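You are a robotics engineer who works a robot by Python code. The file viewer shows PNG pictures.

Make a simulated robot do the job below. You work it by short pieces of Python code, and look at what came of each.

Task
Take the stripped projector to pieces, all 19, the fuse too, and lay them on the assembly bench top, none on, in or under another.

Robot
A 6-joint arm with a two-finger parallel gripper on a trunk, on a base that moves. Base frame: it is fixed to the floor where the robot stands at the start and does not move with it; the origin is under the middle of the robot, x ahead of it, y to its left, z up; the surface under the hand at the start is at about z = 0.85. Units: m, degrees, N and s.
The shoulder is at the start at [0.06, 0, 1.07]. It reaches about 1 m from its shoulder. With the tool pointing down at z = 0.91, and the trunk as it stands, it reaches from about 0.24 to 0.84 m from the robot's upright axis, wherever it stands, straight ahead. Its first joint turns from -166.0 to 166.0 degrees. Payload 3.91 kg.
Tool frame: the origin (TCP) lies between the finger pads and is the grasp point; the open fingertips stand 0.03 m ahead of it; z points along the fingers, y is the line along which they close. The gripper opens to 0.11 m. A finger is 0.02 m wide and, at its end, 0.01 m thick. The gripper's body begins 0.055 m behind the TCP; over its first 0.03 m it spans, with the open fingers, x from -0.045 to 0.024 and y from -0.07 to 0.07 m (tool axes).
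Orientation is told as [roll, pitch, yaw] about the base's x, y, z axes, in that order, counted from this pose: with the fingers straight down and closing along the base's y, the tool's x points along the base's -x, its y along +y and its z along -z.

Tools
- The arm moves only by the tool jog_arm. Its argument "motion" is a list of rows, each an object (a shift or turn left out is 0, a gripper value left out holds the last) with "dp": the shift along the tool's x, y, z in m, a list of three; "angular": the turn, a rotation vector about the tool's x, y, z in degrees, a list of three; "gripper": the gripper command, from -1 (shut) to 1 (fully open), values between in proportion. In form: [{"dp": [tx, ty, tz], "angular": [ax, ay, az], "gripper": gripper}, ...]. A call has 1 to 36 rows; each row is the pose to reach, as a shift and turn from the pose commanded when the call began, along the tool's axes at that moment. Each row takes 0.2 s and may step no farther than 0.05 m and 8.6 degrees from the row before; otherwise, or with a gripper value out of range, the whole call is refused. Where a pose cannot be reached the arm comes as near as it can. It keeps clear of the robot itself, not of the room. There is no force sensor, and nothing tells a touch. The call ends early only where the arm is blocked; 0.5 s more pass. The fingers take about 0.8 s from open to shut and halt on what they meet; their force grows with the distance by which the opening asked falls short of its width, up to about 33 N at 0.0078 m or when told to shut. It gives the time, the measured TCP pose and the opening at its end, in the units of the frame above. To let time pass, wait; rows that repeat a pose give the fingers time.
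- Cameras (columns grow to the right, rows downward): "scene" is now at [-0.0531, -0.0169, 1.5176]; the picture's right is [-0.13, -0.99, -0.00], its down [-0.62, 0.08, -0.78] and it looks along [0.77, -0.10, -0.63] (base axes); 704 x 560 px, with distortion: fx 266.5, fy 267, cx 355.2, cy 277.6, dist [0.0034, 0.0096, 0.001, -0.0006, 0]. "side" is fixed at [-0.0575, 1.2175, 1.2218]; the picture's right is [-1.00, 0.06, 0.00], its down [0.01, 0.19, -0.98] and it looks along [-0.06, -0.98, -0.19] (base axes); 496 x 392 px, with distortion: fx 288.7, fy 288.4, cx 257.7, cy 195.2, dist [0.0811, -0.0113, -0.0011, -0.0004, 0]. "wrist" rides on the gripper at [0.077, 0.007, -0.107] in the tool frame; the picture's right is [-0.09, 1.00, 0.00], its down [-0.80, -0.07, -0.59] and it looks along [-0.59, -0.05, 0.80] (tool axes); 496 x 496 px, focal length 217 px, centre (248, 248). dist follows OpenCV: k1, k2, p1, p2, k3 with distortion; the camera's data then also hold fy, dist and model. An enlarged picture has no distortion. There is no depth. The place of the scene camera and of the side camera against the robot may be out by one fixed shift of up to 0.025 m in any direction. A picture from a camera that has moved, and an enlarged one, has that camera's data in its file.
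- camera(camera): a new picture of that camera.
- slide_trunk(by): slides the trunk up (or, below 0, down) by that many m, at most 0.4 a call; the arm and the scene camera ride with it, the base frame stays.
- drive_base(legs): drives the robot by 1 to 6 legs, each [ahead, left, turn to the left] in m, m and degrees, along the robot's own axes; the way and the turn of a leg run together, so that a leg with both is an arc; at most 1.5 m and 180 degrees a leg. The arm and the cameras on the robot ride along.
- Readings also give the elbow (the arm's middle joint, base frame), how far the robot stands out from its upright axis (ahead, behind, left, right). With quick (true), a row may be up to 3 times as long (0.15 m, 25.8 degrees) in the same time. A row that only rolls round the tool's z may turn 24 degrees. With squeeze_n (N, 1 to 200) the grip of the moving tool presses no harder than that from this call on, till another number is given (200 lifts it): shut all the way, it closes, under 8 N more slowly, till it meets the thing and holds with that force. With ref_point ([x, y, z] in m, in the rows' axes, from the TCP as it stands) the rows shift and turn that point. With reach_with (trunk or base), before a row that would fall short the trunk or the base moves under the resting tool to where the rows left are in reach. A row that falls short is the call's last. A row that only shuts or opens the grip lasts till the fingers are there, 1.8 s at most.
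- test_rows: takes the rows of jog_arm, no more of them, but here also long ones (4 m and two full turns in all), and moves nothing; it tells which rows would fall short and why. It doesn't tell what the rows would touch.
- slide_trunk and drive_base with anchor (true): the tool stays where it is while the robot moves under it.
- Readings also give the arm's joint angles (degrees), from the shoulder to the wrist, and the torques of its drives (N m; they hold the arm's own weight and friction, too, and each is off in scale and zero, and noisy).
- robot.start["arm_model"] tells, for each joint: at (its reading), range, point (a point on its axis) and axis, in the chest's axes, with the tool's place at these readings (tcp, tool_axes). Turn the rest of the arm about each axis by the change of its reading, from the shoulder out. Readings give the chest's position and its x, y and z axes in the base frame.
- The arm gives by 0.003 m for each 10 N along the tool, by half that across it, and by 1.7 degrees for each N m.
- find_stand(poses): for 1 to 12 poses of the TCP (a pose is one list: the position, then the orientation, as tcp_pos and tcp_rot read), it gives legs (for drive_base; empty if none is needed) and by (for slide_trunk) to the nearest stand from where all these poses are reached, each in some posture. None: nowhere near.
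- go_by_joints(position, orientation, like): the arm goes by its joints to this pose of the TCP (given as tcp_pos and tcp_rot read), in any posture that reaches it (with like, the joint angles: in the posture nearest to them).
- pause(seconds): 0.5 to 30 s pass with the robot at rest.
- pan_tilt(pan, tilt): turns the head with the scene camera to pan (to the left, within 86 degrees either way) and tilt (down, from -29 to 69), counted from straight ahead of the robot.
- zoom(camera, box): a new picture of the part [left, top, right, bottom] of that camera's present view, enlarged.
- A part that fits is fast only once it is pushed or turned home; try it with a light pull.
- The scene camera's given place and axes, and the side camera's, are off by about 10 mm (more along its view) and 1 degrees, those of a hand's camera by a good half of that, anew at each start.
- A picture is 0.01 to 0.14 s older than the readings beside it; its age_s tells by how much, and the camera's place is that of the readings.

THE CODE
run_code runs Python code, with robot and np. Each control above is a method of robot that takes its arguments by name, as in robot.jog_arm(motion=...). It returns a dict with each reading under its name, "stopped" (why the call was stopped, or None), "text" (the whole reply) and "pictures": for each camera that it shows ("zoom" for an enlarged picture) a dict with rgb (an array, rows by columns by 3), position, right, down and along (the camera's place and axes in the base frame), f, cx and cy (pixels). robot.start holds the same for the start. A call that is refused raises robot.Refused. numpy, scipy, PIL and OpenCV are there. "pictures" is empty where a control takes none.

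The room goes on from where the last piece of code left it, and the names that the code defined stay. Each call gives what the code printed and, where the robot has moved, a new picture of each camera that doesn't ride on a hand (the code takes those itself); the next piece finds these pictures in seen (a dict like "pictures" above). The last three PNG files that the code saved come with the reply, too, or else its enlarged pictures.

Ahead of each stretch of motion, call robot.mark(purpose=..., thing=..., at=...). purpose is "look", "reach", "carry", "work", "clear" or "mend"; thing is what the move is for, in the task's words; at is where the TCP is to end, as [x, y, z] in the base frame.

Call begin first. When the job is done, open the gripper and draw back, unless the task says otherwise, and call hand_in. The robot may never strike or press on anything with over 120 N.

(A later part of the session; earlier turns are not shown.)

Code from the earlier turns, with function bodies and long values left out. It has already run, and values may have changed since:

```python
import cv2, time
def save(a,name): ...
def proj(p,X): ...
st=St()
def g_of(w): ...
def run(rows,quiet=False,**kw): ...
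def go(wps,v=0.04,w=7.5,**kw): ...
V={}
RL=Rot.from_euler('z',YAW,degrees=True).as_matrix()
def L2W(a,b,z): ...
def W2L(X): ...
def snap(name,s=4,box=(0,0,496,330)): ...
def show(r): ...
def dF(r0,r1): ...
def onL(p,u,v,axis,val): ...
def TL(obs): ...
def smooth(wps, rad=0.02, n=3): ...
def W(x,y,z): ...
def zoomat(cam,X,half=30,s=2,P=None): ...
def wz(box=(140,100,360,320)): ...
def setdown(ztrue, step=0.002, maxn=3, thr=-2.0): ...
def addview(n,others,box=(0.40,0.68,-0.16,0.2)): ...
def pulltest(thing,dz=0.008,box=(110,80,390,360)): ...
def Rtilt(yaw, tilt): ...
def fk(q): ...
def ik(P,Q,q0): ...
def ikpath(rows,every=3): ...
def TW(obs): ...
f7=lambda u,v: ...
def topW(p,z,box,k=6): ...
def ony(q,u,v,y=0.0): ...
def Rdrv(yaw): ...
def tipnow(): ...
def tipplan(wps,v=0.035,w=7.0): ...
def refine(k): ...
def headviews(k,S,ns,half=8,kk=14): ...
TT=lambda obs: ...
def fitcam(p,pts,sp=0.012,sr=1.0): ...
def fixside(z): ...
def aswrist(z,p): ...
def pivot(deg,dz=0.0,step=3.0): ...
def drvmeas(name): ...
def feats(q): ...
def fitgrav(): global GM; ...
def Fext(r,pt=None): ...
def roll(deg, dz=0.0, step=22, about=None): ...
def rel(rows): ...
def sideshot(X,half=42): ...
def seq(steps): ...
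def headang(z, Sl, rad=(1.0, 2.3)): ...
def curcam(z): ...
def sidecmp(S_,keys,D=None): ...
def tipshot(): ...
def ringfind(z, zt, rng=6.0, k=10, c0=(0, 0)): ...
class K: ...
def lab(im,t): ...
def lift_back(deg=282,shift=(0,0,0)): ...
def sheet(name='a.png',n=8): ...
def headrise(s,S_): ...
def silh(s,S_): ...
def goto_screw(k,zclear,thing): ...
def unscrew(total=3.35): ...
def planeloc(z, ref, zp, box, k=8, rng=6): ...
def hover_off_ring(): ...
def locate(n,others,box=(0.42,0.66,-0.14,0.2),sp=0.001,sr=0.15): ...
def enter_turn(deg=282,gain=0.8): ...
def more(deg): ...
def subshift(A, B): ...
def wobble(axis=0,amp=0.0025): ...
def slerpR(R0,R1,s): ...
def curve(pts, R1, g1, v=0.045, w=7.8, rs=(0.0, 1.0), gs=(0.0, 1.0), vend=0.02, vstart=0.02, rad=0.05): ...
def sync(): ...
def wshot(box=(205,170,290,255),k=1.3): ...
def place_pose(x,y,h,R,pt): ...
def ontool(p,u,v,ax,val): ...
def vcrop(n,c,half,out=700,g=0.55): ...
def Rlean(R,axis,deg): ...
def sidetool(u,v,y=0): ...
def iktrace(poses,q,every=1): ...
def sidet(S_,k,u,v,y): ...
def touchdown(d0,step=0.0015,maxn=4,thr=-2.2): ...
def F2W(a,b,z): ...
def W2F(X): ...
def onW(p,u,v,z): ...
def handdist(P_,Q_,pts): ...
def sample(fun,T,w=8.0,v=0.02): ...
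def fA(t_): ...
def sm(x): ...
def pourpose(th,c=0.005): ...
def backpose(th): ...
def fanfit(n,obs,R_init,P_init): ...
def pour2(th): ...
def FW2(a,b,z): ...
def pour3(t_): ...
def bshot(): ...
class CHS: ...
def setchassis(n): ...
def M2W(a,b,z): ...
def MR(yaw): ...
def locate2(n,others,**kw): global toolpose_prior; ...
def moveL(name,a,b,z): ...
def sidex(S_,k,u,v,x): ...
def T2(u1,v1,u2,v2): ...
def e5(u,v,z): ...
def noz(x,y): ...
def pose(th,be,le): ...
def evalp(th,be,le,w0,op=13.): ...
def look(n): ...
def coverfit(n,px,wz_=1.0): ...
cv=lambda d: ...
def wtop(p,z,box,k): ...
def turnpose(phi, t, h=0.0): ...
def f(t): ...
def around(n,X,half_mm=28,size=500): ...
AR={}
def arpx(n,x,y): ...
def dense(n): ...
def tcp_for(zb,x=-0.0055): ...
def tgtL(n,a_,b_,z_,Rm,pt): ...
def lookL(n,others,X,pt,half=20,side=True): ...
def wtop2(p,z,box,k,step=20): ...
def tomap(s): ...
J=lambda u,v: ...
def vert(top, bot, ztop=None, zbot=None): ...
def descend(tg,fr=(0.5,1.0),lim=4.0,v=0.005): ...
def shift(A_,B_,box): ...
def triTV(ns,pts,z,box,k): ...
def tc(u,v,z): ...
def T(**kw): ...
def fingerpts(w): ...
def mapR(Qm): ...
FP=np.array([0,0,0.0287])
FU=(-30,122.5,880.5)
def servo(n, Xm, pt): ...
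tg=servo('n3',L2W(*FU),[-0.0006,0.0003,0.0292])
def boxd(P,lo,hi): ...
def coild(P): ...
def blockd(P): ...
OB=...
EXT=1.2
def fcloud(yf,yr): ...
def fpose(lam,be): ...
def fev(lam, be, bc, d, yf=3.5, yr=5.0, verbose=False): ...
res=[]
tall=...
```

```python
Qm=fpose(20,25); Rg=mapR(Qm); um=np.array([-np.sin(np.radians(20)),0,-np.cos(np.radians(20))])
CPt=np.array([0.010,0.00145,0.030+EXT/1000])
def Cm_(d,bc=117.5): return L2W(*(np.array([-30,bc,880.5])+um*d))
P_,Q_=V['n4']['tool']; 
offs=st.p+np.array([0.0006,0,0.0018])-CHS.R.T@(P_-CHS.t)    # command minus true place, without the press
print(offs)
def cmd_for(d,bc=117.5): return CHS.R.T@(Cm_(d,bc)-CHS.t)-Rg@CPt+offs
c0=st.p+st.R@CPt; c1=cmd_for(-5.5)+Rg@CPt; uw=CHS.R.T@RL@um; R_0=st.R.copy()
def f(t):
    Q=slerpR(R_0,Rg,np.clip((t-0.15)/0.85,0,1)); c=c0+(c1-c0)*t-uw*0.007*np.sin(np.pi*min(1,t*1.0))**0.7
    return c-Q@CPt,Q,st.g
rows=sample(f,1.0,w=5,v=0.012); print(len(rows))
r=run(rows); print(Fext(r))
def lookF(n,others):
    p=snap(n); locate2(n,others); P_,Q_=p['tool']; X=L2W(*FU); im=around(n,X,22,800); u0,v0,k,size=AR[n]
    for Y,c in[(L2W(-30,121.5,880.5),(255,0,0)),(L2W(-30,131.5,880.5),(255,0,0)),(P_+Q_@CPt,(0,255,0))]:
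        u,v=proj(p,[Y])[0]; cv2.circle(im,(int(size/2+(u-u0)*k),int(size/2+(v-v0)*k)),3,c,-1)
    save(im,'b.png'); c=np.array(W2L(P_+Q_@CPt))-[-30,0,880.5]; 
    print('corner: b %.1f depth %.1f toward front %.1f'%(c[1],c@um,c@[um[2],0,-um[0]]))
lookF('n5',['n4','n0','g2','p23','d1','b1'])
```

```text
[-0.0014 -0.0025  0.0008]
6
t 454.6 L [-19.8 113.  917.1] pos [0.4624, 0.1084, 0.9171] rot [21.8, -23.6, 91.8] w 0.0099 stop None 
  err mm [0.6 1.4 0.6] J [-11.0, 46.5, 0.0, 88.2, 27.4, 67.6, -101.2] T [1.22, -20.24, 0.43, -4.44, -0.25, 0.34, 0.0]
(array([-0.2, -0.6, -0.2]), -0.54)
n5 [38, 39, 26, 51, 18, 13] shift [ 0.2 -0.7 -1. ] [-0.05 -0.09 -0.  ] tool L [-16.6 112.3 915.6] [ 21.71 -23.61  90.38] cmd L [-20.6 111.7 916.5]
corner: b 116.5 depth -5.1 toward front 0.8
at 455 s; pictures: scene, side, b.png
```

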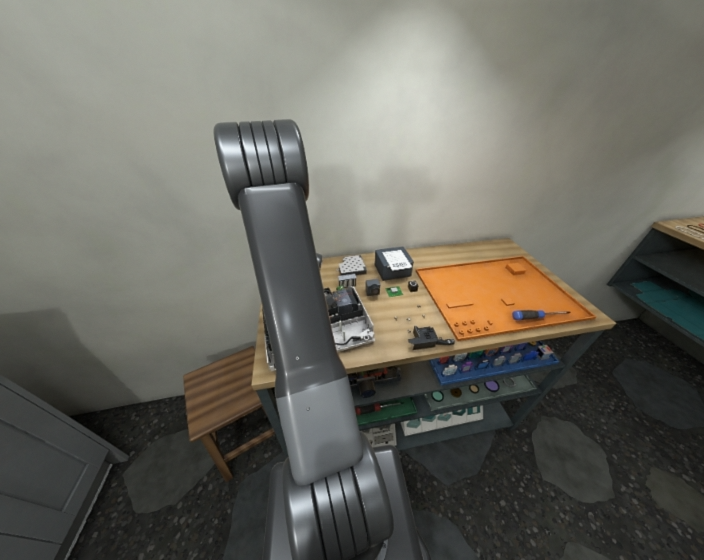

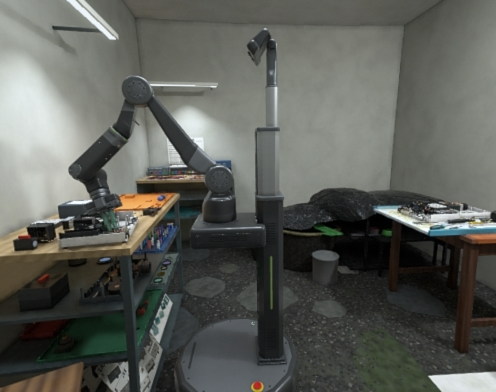

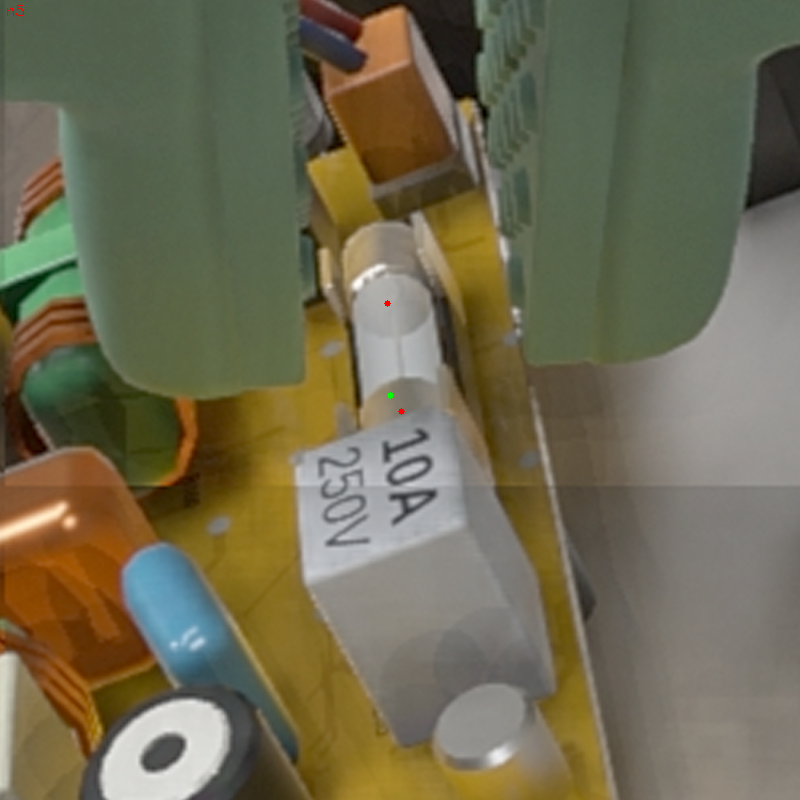

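```python
r=go([(servo('n5',Cm_(-1.5),CPt),None,None)],v=0.003); print(Fext(r))
lookF('n6',['n5','n4','g2'])
F=Fext(r)[0]
if np.linalg.norm(F)<3:
    r=go([(servo('n6',Cm_(1.4),CPt),None,None)],v=0.003); print(Fext(r))
    lookF('n7',['n6','n5','g2'])
```

```text
t 455.3 L [-20.2 113.6 912. ] pos [0.4619, 0.1089, 0.912] rot [21.8, -23.5, 91.9] w 0.0099 stop None 
  err mm [ 0.7  1.  -0.9] J [-11.2, 47.0, 0.0, 88.2, 27.5, 67.0, -101.3] T [0.66, -20.7, 0.61, -3.86, -0.29, 0.39, 0.07]
(array([-0.7, -0.5, -0.4]), -0.47)
n6 [477, 45, 30] shift [ 0.7  0.1 -0.1] [ 0.02 -0.18 -0.08] tool L [-16.7 113.5 911.6] [ 21.61 -23.59  90.38] cmd L [-21.  112.7 912.9]
corner: b 117.7 depth -1.2 toward front -0.5
t 455.8 L [-20.7 113.7 911.6] pos [0.4614, 0.1089, 0.9116] rot [21.6, -23.6, 91.9] w 0.0098 stop None 
  err mm [1.5 1.4 1. ] J [-11.2, 47.0, 0.0, 88.3, 27.6, 66.8, -101.4] T [0.95, -18.31, 0.27, -2.47, -0.64, 0.26, -0.02]
(array([-2.1, -1.8, -5.3]), -0.56)
n7 [310, 485, 28] shift [ 0.4 -0.1 -0.5] [ 0.02 -0.16 -0.15] tool L [-17.2 113.6 911.1] [ 21.47 -23.63  90.38] cmd L [-22.4 112.5 910.6]
corner: b 117.8 depth -0.6 toward front -0.3
at 456 s; pictures: scene, side, b.png
```

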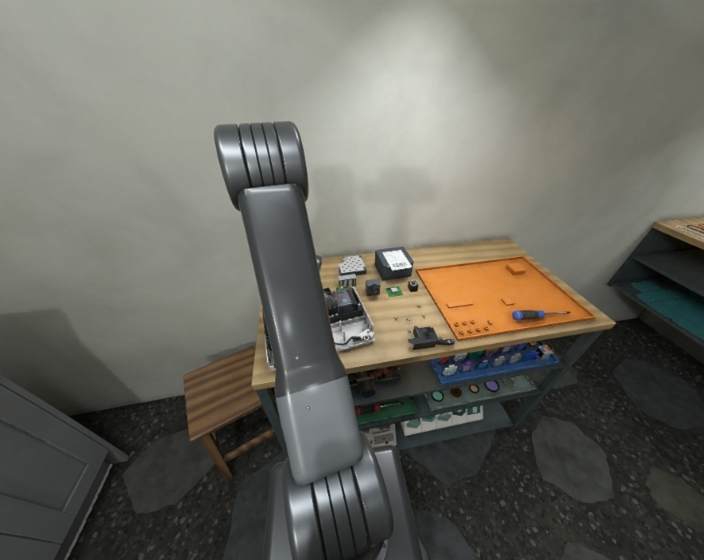

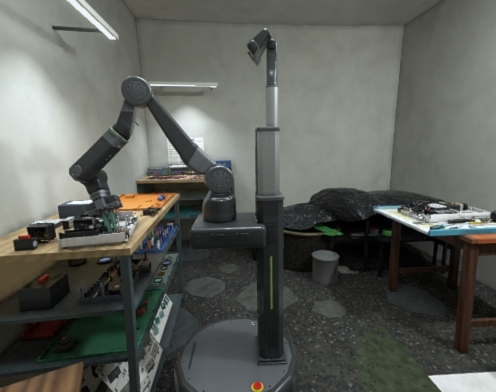

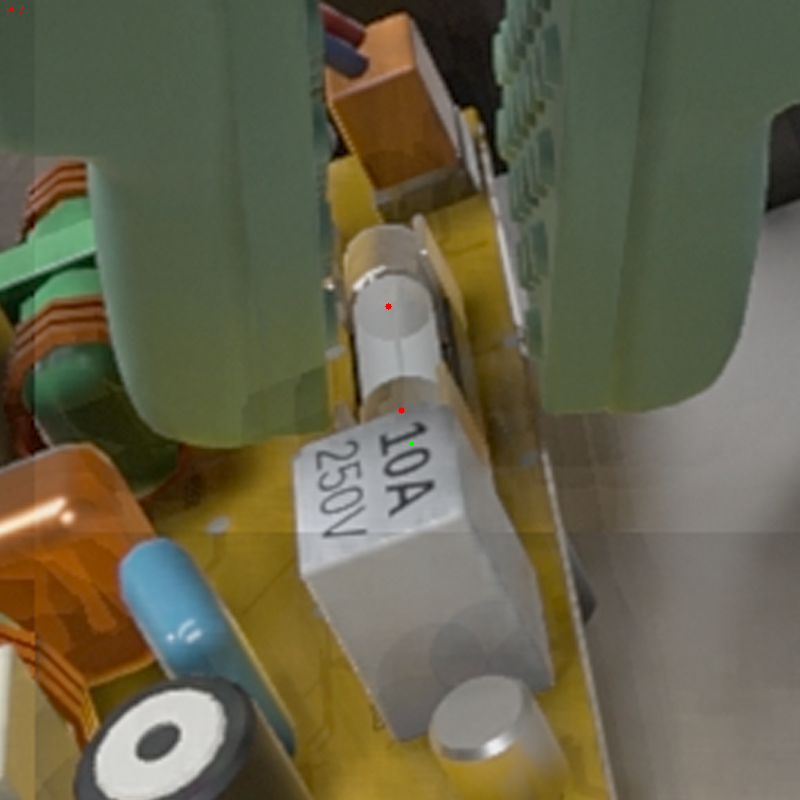

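```python
def coild(P):
    rr=np.hypot(P[:,0]+47,P[:,2]-884)-6.0; db=126.6-P[:,1]
    d=np.stack([rr,db],1); cyl=np.linalg.norm(np.maximum(d,0),axis=1)+np.minimum(d.max(1),0)
    cap=np.linalg.norm(P-[-47,129.3,884],axis=1)-4.4
    return np.minimum(np.minimum(cyl,cap),boxd(P,(-52,134.2,876),(-42.4,138.6,890.2)))
OB['coil']=coild
def clipd(P): return np.min([boxd(P,(a0,b0,876),(a0+0.5,b1,882.5)) for a0 in(-33.3,-27.2) for b0,b1 in((117,121.1),(131.6,135.8))],0)
OB['clip']=clipd
def fcloud(yf,yr):
    pts=[]; xs=np.linspace(-10,10,41)
    for s,y0 in((1,yf),(-1,yr)):
        ts=[0,0.4,0.8,1.2,2,3,4,5,6,8,10]
        for t in ts: pts+=[[x,s*(y0+t),30+EXT] for x in xs]+[[10,s*(y0+t),z] for z in np.linspace(20,30+EXT,24)]
        for z in np.linspace(5,30+EXT,27): pts+=[[x,s*(y0+10),z] for x in xs[::2]]
        for z in (3,-5,-15): pts+=[[x,s*(y0+14.5),z] for x in xs[::2]]
    return np.array(pts)
FC={k:fcloud(*k)-[10,0,30+EXT] for k in[(3.0,6.9),(2.4,2.4)]}
def fev2(lam,be,bc,d,verbose=False):
    Q=fpose(lam,be); u=np.array([-np.sin(np.radians(lam)),0,-np.cos(np.radians(lam))]); C_=np.array([-30,bc,880.5])+u*d
    P=np.vstack(list(FC.values()))@Q.T+C_; cl={k:float(f(P).min()) for k,f in OB.items()}
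    if verbose:
        print(lam,be,bc,d,{k:round(v,1) for k,v in cl.items()},'body',handdist(L2W(*(C_-Q@[10,1.95,30+EXT])),RL@Q,tall))
    return min(cl.values())
res=[]
for lam in (16,19,22,25):
  for be in (20,25,30,35,40):
    for bc in (122.5,123,123.5,124,124.5):
        for d in (0.5,1.0): 
            Q=fpose(lam,be); u=np.array([-np.sin(np.radians(lam)),0,-np.cos(np.radians(lam))]); C_=np.array([-30,bc,880.5])+u*d
            bd=handdist(L2W(*(C_-Q@[10,1.95,30+EXT])),RL@Q,tall)[0]
            if bd>=3: res.append((round(fev2(lam,be,bc,d),2),lam,be,bc,d))
res.sort(reverse=True)
for r_ in res[:6]+[x for x in res if x[4]==1.0][:5]: fev2(*r_[1:],verbose=True)
```

```text
22 30 123.5 0.5 {'coil': 0.1, 'orange': 3.9, 'tenA': 8.3, 'blue': 9.8, 'grey': 3.5, 'board': 1.2, 'block': 0.3, 'clip': 0.3} body (7, 0)
22 30 123 0.5 {'coil': 0.2, 'orange': 3.7, 'tenA': 7.8, 'blue': 9.4, 'grey': 3.8, 'board': 1.2, 'block': 0.3, 'clip': 0.0} body (7, 0)
22 30 124 0.5 {'coil': -0.0, 'orange': 4.3, 'tenA': 8.8, 'blue': 10.3, 'grey': 3.3, 'board': 1.2, 'block': 0.2, 'clip': 0.7} body (8, 0)
22 25 123 0.5 {'coil': -0.0, 'orange': 3.9, 'tenA': 8.7, 'blue': 10.1, 'grey': 2.3, 'board': 1.2, 'block': 0.2, 'clip': 0.3} body (15, 0)
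22 25 122.5 0.5 {'coil': 0.1, 'orange': 3.6, 'tenA': 8.2, 'blue': 9.7, 'grey': 2.5, 'board': 1.2, 'block': 0.2, 'clip': -0.0} body (15, 0)
22 30 123 1.0 {'coil': -0.0, 'orange': 3.5, 'tenA': 7.8, 'blue': 9.1, 'grey': 3.3, 'board': 0.7, 'block': 0.2, 'clip': -0.0} body (7, 0)
22 30 123 1.0 {'coil': -0.0, 'orange': 3.5, 'tenA': 7.8, 'blue': 9.1, 'grey': 3.3, 'board': 0.7, 'block': 0.2, 'clip': -0.0} body (7, 0)
22 25 122.5 1.0 {'coil': -0.1, 'orange': 3.4, 'tenA': 8.2, 'blue': 9.5, 'grey': 2.0, 'board': 0.7, 'block': 0.1, 'clip': -0.1} body (15, 0)
22 30 122.5 1.0 {'coil': 0.2, 'orange': 3.2, 'tenA': 7.3, 'blue': 8.7, 'grey': 3.6, 'board': 0.7, 'block': 0.3, 'clip': -0.2} body (6, 0)
22 30 123.5 1.0 {'coil': -0.2, 'orange': 3.8, 'tenA': 8.3, 'blue': 9.6, 'grey': 3.1, 'board': 0.7, 'block': 0.2, 'clip': 0.2} body (7, 0)
16 40 123 1.0 {'coil': -0.2, 'orange': 2.4, 'tenA': 6.2, 'blue': 6.8, 'grey': 5.8, 'board': 1.4, 'block': 4.6, 'clip': -0.2} body (4, 0)
at 456 s; pictures: none, as the robot has not moved
```

```python
def maxdepth(lam,be,bc,yf,w,closed=True):
    Q=fpose(lam,be); u=np.array([-np.sin(np.radians(lam)),0,-np.cos(np.radians(lam))])
    cl=np.vstack([fcloud(yf,w-yf)]+([fcloud(2.5,2.5)] if closed else []))-[10,0,30+EXT]; cl=cl@Q.T
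    for d in np.arange(-3,2.6,0.25):
        P=cl+np.array([-30,bc,880.5])+u*d
        for k,f in OB.items():
            if f(P).min()<0: return round(d-0.25,2),k
    return 2.5,None
for lam,be in[(20,30),(22,28),(22,32),(24,26),(24,30),(26,26)]:
    Q=fpose(lam,be); u=np.array([-np.sin(np.radians(lam)),0,-np.cos(np.radians(lam))]); bd=handdist(L2W(*(np.array([-30,123.7,880.5])+u*0.5-Q@[10,0,30+EXT])),RL@Q,tall)[0]
    print(lam,be,'body',bd,[(bc,[maxdepth(lam,be,bc,yf,6.6) for yf in(2.8,3.3,3.8)]) for bc in(123,124)])
```

```text
20 30 body 10 [(123, [(np.float64(0.5), 'coil'), (np.float64(0.0), 'coil'), (np.float64(-0.25), 'coil')]), (124, [(np.float64(0.0), 'coil'), (np.float64(-0.5), 'coil'), (np.float64(-0.75), 'coil')])]
22 28 body 11 [(123, [(np.float64(1.0), 'coil'), (np.float64(0.5), 'coil'), (np.float64(0.0), 'coil')]), (124, [(np.float64(0.25), 'coil'), (np.float64(-0.25), 'coil'), (np.float64(-0.5), 'coil')])]
22 32 body 5 [(123, [(np.float64(0.5), 'clip'), (np.float64(0.5), 'clip'), (np.float64(0.25), 'coil')]), (124, [(np.float64(0.75), 'coil'), (np.float64(0.25), 'coil'), (np.float64(-0.25), 'coil')])]
24 26 body 13 [(123, [(np.float64(1.25), 'coil'), (np.float64(0.75), 'coil'), (np.float64(0.5), 'coil')]), (124, [(np.float64(0.5), 'coil'), (np.float64(0.25), 'coil'), (np.float64(-0.25), 'coil')])]
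24 30 body 6 [(123, [(np.float64(0.75), 'clip'), (np.float64(0.75), 'clip'), (np.float64(0.75), 'coil')]), (124, [(np.float64(1.0), 'coil'), (np.float64(0.5), 'coil'), (np.float64(0.25), 'coil')])]
26 26 body 11 [(123, [(np.float64(1.25), 'board'), (np.float64(1.25), 'coil'), (np.float64(1.0), 'coil')]), (124, [(np.float64(1.0), 'coil'), (np.float64(0.75), 'coil'), (np.float64(0.25), 'coil')])]
at 456 s; pictures: none, as the robot has not moved
```

```python
P_,Q_=V['n6']['tool']; offs=V['n6']['cmd'][0]-CHS.R.T@(P_-CHS.t); print(offs)
c0=st.p+st.R@CPt+uw*-0.0015
LAM=25; Qm=fpose(LAM,27); Rg=mapR(Qm); um=np.array([-np.sin(np.radians(LAM)),0,-np.cos(np.radians(LAM))]); uw=CHS.R.T@RL@um
CPo=CPt.copy(); CPt=np.array([0.010,0.0001,0.030+EXT/1000])
c0=c0+st.R@(CPt-CPo)
c1=cmd_for(-4.5,123.3)+Rg@CPt
rows=[(c0-uw*0.004-st.R@CPt,st.R,st.g),((c0+c1)/2-uw*0.004-slerpR(st.R,Rg,0.6)@CPt,slerpR(st.R,Rg,0.6),g_of(0.0065)),(c1-uw*0.001-Rg@CPt,Rg,g_of(0.0065)),(c1-Rg@CPt,Rg,g_of(0.0065))]
r=run(rows); print(Fext(r))
lookF('n8',['n7','n6','n5','g2'])
```

```text
[-0.0009 -0.0014  0.0013]
t 457.3 L [-18.1 118.  914. ] pos [0.4633, 0.1136, 0.914] rot [27.6, -24.2, 88.6] w 0.0066 stop None 
  err mm [ 0.6  0.8 -1.2] J [-10.9, 49.0, 0.0, 85.2, 28.3, 72.8, -98.8] T [0.82, -21.78, 0.81, -3.66, -0.33, 0.47, 0.06]
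(array([-0.8, -0.9, -0.5]), -0.6)
n8 [351, 346, 345, 32] shift [ 0.3 -0.3 -0.2] [-0.02 -0.18 -0.05] tool L [-14.7 117.6 913.7] [ 27.46 -24.23  87.09] cmd L [-18.8 117.3 915.2]
corner: b 122.8 depth -4.2 toward front 0.2
at 457 s; pictures: scene, side, b.png
```

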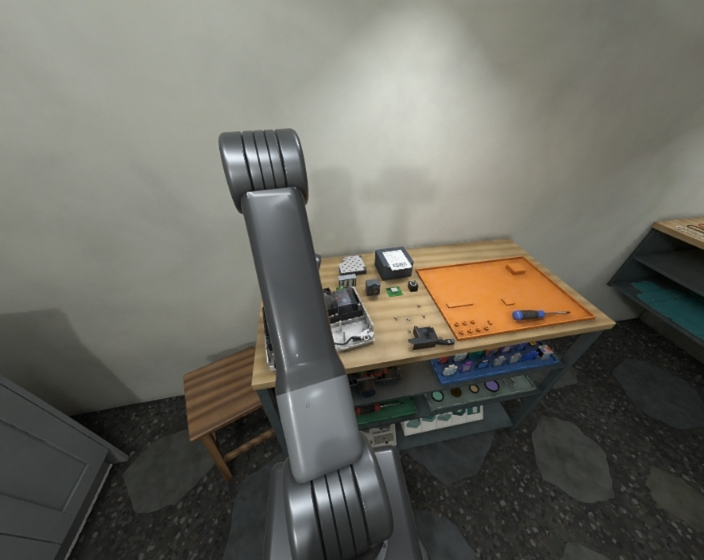

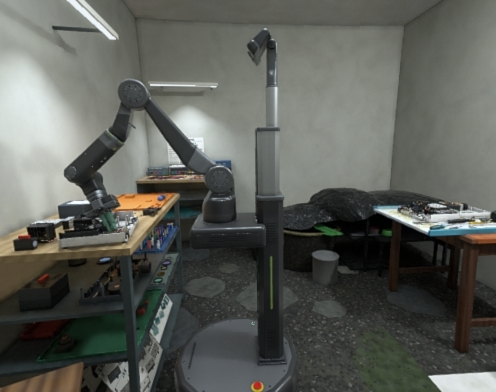

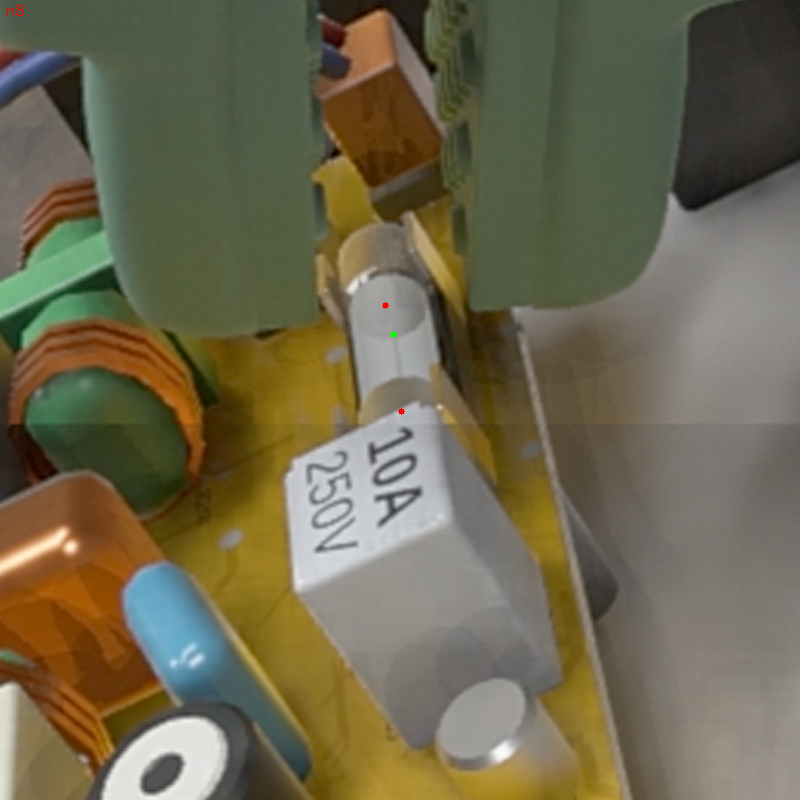

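```python
r=go([(servo('n8',Cm_(-1.2,123.3),CPt),None,None)],v=0.003); print(Fext(r))
lookF('n9',['n8','n7','n5'])
F=Fext(r)[0]
if np.linalg.norm(F)<3:
    r=go([(servo('n9',Cm_(1.1,123.3),CPt),None,None)],v=0.003); print(Fext(r))
    lookF('n10',['n9','n8','n5'])
```

```text
t 458.2 L [-18.9 119.4 910.4] pos [0.4623, 0.1148, 0.9104] rot [27.6, -24.2, 88.6] w 0.0066 stop None 
  err mm [ 0.8  1.7 -2. ] J [-11.1, 49.2, 0.0, 85.4, 28.5, 72.4, -99.0] T [-0.11, -21.42, 0.98, -4.65, -0.28, 0.57, 0.11]
(array([-0.5, -0.3,  0.7]), -0.55)
n9 [433, 315, 308] shift [ 0.3 -0.1  0.2] [-0.01 -0.17 -0.05] tool L [-15.5 118.8 910.7] [ 27.45 -24.23  87.1 ] cmd L [-19.9 117.8 912.4]
corner: b 124.0 depth -1.2 toward front -0.3
t 458.6 L [-18.9 119.8 909.7] pos [0.4622, 0.1152, 0.9097] rot [27.6, -24.2, 88.6] w 0.0066 stop None 
  err mm [ 1.8  3.  -0.8] J [-11.0, 49.4, 0.0, 85.4, 28.5, 72.2, -99.1] T [1.38, -21.0, 0.21, -4.26, -0.36, 0.24, -0.02]
(array([ 0.3, -1.1, -1.1]), -0.67)
n10 [466, 416, 273] shift [-0.4 -0.3 -0.2] [ 0.08 -0.11  0.03] tool L [-15.7 118.3 909.1] [ 27.5  -24.31  87.11] cmd L [-21.2 117.  910.5]
corner: b 123.6 depth 0.3 toward front -0.9
at 459 s; pictures: scene, side, b.png
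```

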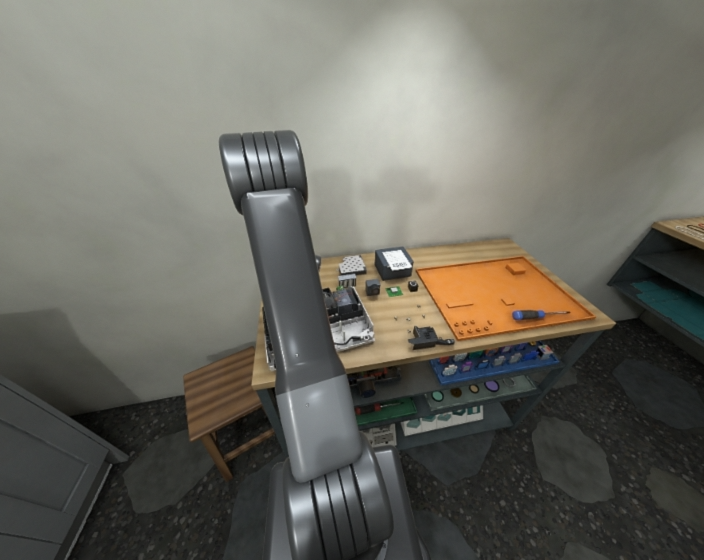

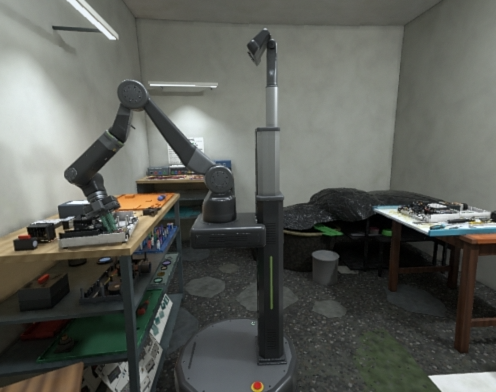

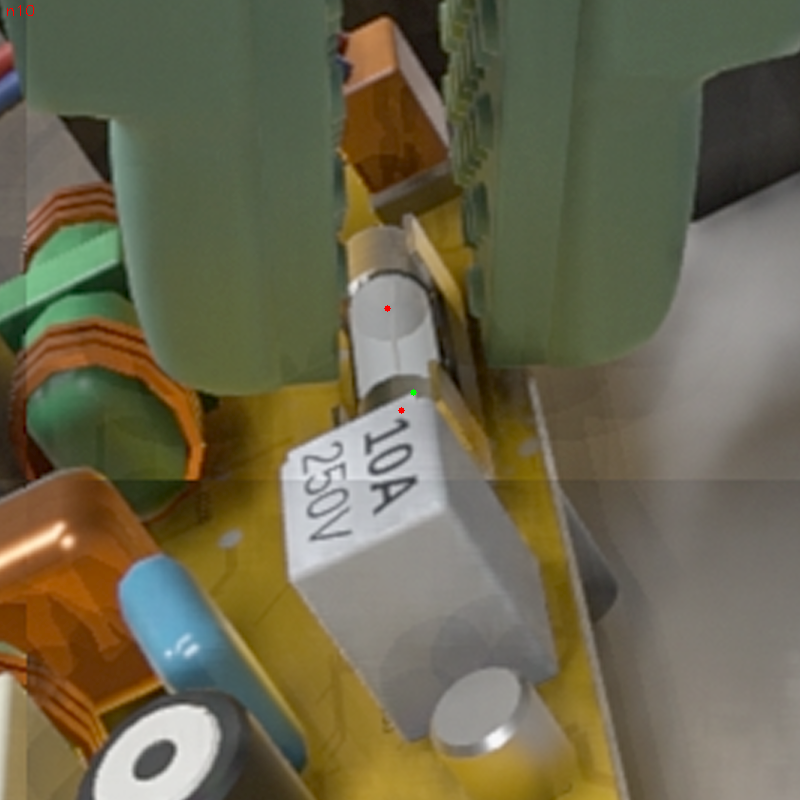

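```python
r=run([(st.p+uw*0.0011+st.R[:,1]*0.0005,st.R,st.g)]); print(Fext(r))
lookF('n11',['n10','n9','n5'])
r=run([(st.p,st.R,g_of(0.0012))]); print(Fext(r))
lookF('n12',['n11','n10','n5'])
```

```text
t 459.1 L [-19.8 118.2 908.3] pos [0.4616, 0.1135, 0.9083] rot [27.6, -24.2, 88.6] w 0.0064 stop None 
  err mm [ 2.1  1.5 -1.4] J [-11.0, 49.5, 0.0, 85.4, 28.5, 72.1, -99.2] T [0.66, -20.19, 0.7, -5.36, -0.39, 0.05, 0.07]
(array([ 1.3, -0.6, -1.6]), -0.58)
n11 [431, 430, 279] shift [-0.5  0.6 -0.2] [ 0.07 -0.18 -0.09] tool L [-16.1 118.3 908.3] [ 27.4  -24.32  87.1 ] cmd L [-22.1 117.  909.7]
corner: b 123.5 depth 1.3 toward front -0.9
t 460.3 L [-18.8 118.4 910. ] pos [0.4625, 0.1139, 0.91] rot [27.6, -24.2, 88.8] w 0.0039 stop None 
  err mm [3.  1.9 0.3] J [-11.0, 49.5, 0.0, 85.4, 28.4, 72.2, -99.1] T [0.41, -20.72, 0.14, -3.99, -0.28, 0.03, 0.04]
(array([ 0.3, -0.1, -3.1]), -0.62)
n12 [390, 305, 257] shift [-0.7  0.4 -0.8] [-0.08 -0.13 -0.1 ] tool L [-15.8 118.2 908.8] [ 27.47 -24.16  87.19] cmd L [-22.1 117.  909.7]
corner: b 123.4 depth 0.7 toward front -0.9
at 460 s; pictures: scene, side, b.png
```

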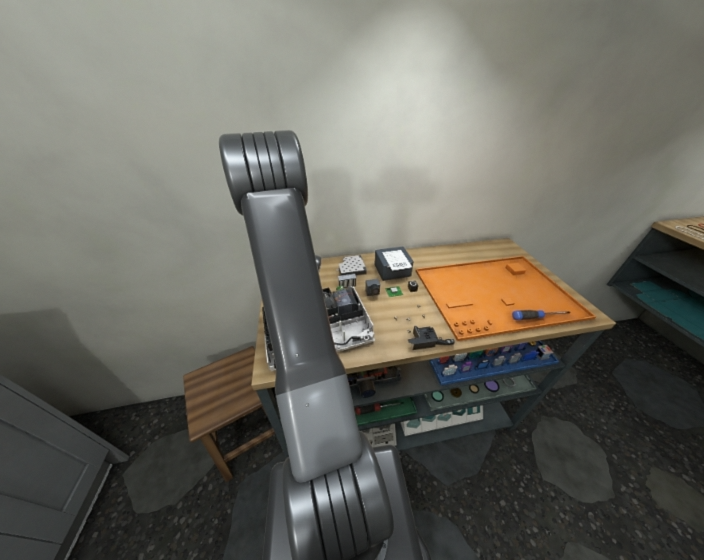

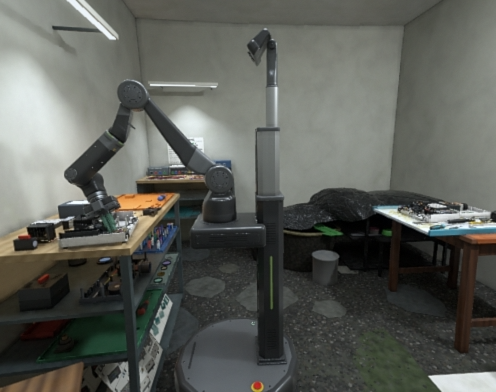

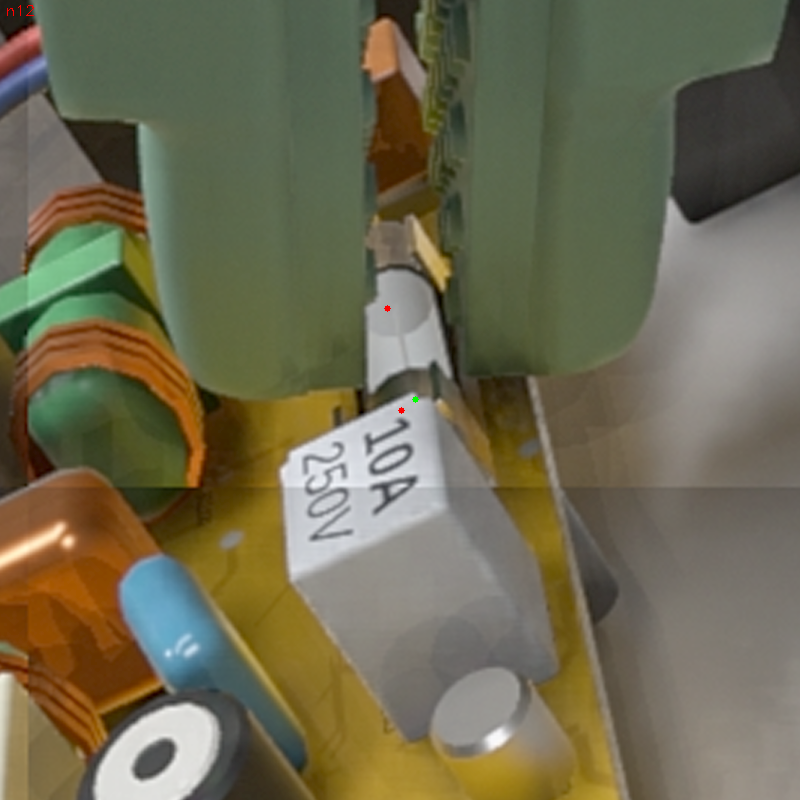

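```python
robot.mark(purpose='work',thing='fuse',at=[float(x) for x in st.p+[0,0,0.012]])
p0=st.p.copy()
r=run([(p0+[0,0,0.002],st.R,st.g),(p0+[0,0,0.0045],st.R,st.g)]); print(Fext(r))
lookF('n13',['n12','n11','n5'])
```

```text
t 461.1 L [-19.3 119.6 913. ] pos [0.4618, 0.115, 0.913] rot [27.6, -24.2, 88.6] w 0.0029 stop None 
  err mm [ 2.3  3.  -1.2] J [-11.0, 48.8, 0.0, 85.7, 28.4, 72.4, -99.0] T [0.75, -21.29, 0.86, -3.79, -0.29, 1.03, 0.14]
(array([-2.3, -1.1,  1.9]), -0.51)
n13 [369, 338, 316] shift [-0.1 -1.   0.2] [-0.11 -0.12 -0.03] tool L [-16.6 118.3 913. ] [ 27.38 -24.1   87.08] cmd L [-22.1 117.  914.2]
corner: b 123.4 depth -2.8 toward front 1.6
at 461 s; pictures: scene, side, b.png
```

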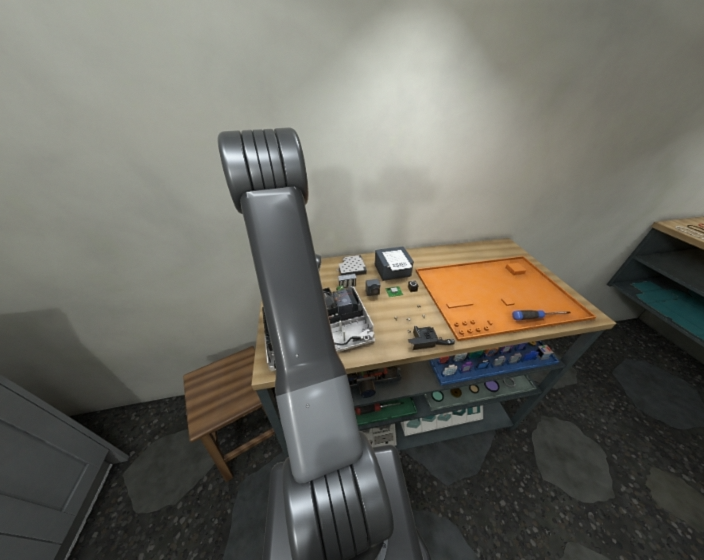

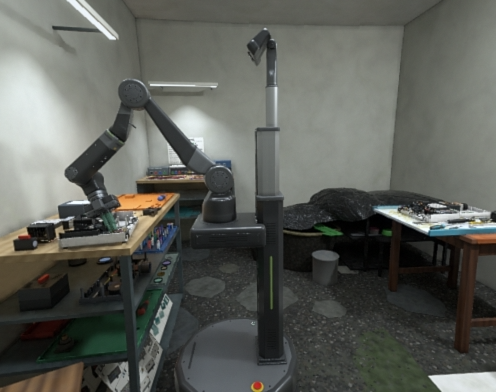

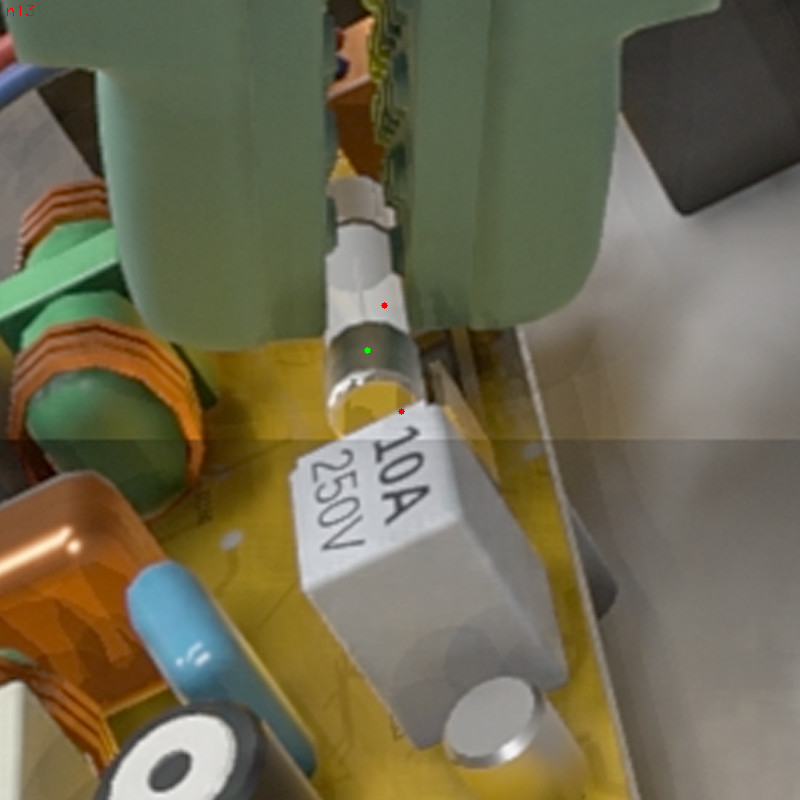

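```python
i0=wshot((215,185,275,245),1.0)
robot.mark(purpose='carry',thing='fuse',at=[0.585,-0.205,0.882])
p0=st.p.copy()
r=run([(p0+[0.001,0,0.004],st.R,st.g),(p0+[0.003,0,0.011],st.R,st.g),(p0+[0.004,-0.002,0.019],st.R,st.g)],squeeze_n=4); print(Fext(r))
i1=wshot((215,185,275,245),1.0); save(np.hstack([i0,i1]),'b.png')
save(sideshot(st.p+st.R@CPt,12)['rgb'],'a.png')
```

```text
t 462.2 L [-16.6 116.4 931.9] pos [0.465, 0.1122, 0.9319] rot [27.6, -24.2, 88.5] w 0.0039 stop None 
  err mm [ 1.5  2.2 -1.3] J [-10.6, 47.1, 0.0, 84.9, 27.9, 74.7, -97.9] T [0.53, -20.88, 0.13, -5.48, -0.32, 0.6, 0.16]
(array([-0.1, -0.8,  1.4]), -0.49)
at 462 s; pictures: scene, side, b.png, a.png
```

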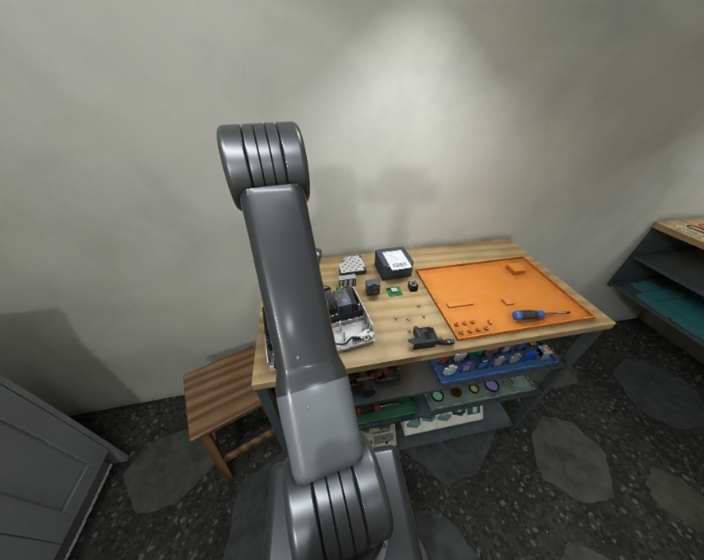

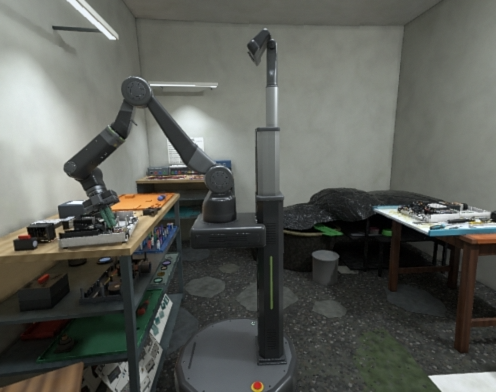

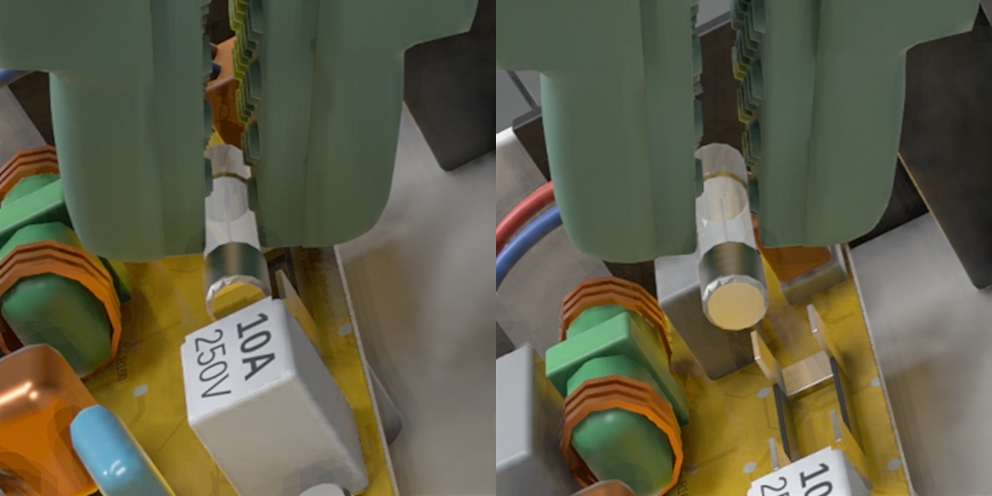

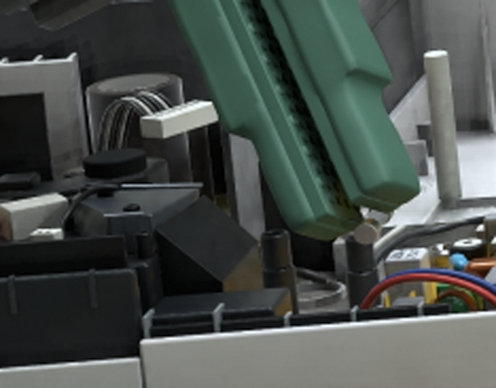

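```python
Rl=Rtilt(92,-27); fl=W(0.585,-0.205,0.8485+0.0025-0.0007)
Pl=fl-Rl@CPt
rows=curve([st.p+[0.004,-0.02,0.034],W(0.50,-0.12,0.972),Pl+[-0.005,0.003,0.05],Pl+[0,0,0.006]],Rl,st.g,rs=(0.08,0.6),v=0.035,vstart=0.01,vend=0.005,rad=0.035)
print(len(rows),[handdist(CHS.R@r_[0]+CHS.t,CHS.R@r_[1],tall)[0] for r_ in rows]); print([np.round((r_[0]+r_[1]@CPt)[2]*1000) for r_ in rows])
r=run(rows); print(Fext(r))
i1=wshot((205,175,285,255),1.2); save(i1,'b.png')
save(sideshot(st.p+st.R@CPt,14)['rgb'],'a.png')
```

```text
14 [29, 54, 65, 68, 76, 95, 115, 133, 142, 152, 165, 168, 164, 163]
[np.float64(918.0), np.float64(936.0), np.float64(938.0), np.float64(938.0), np.float64(938.0), np.float64(938.0), np.float64(939.0), np.float64(936.0), np.float64(928.0), np.float64(917.0), np.float64(906.0), np.float64(885.0), np.float64(866.0), np.float64(856.0)]
t 466.0 L [  54.4 -217.9  889.4] pos [0.5885, -0.2064, 0.8894] rot [0.0, -27.2, 92.3] w 0.0039 stop None 
  err mm [3.2 3.8 0.8] J [24.0, 59.4, 0.0, 63.0, 25.6, 72.0, -127.3] T [0.58, -26.92, 0.57, -6.44, -0.49, 0.1, 0.17]
(array([-0.3, -1. ,  0.8]), 0.1)
at 466 s; pictures: scene, side, b.png, a.png
```

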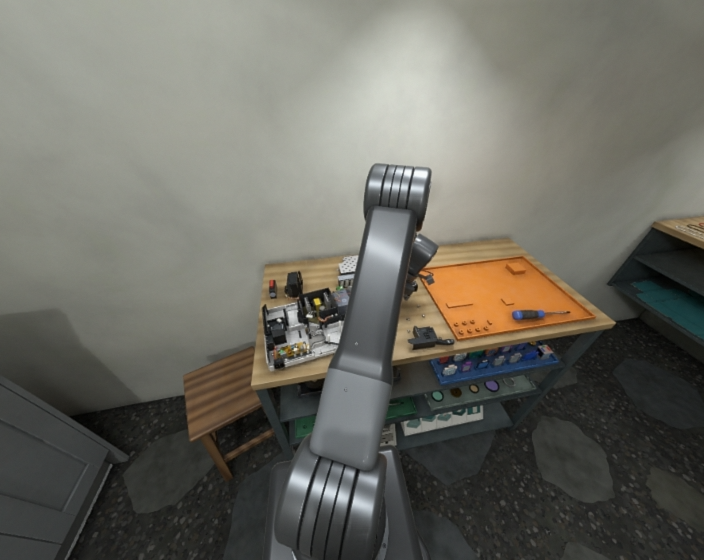

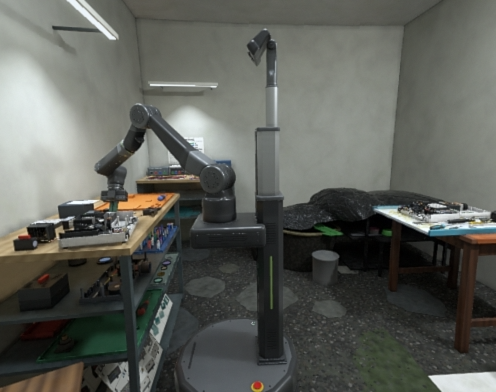

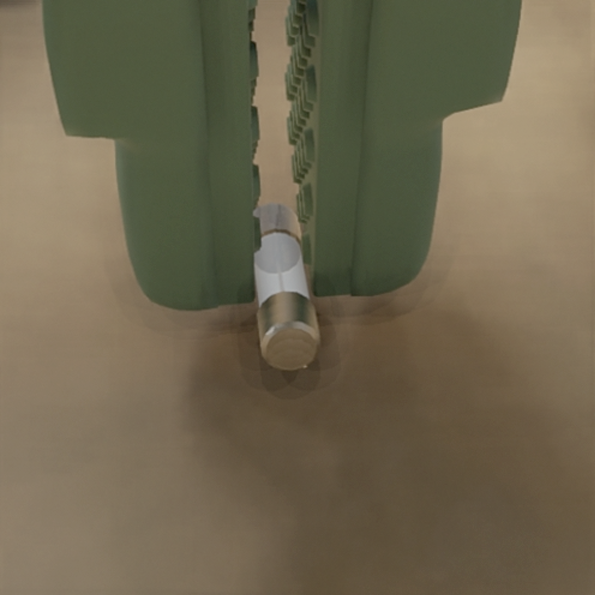

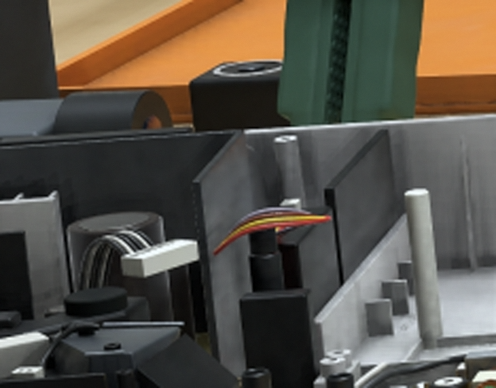

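```python
ok=touchdown(0.0048,step=0.0011,maxn=3,thr=-1.8); print(ok,Fext(st.last))
i2=wshot((205,175,285,255),1.2); save(np.hstack([i1,i2]),'b.png')
```

```text
read z 0.8825 F [-0.7  0.5 -1.1] [0.0, -27.2, 92.3] 0.0039
  read z 0.8824 F [ 2.1 -0.2 -5.7] [-0.1, -27.3, 92.1] 0.0039
True (array([ 1.8, -1.1, -4.9]), 0.03)
at 467 s; pictures: scene, side, b.png
```

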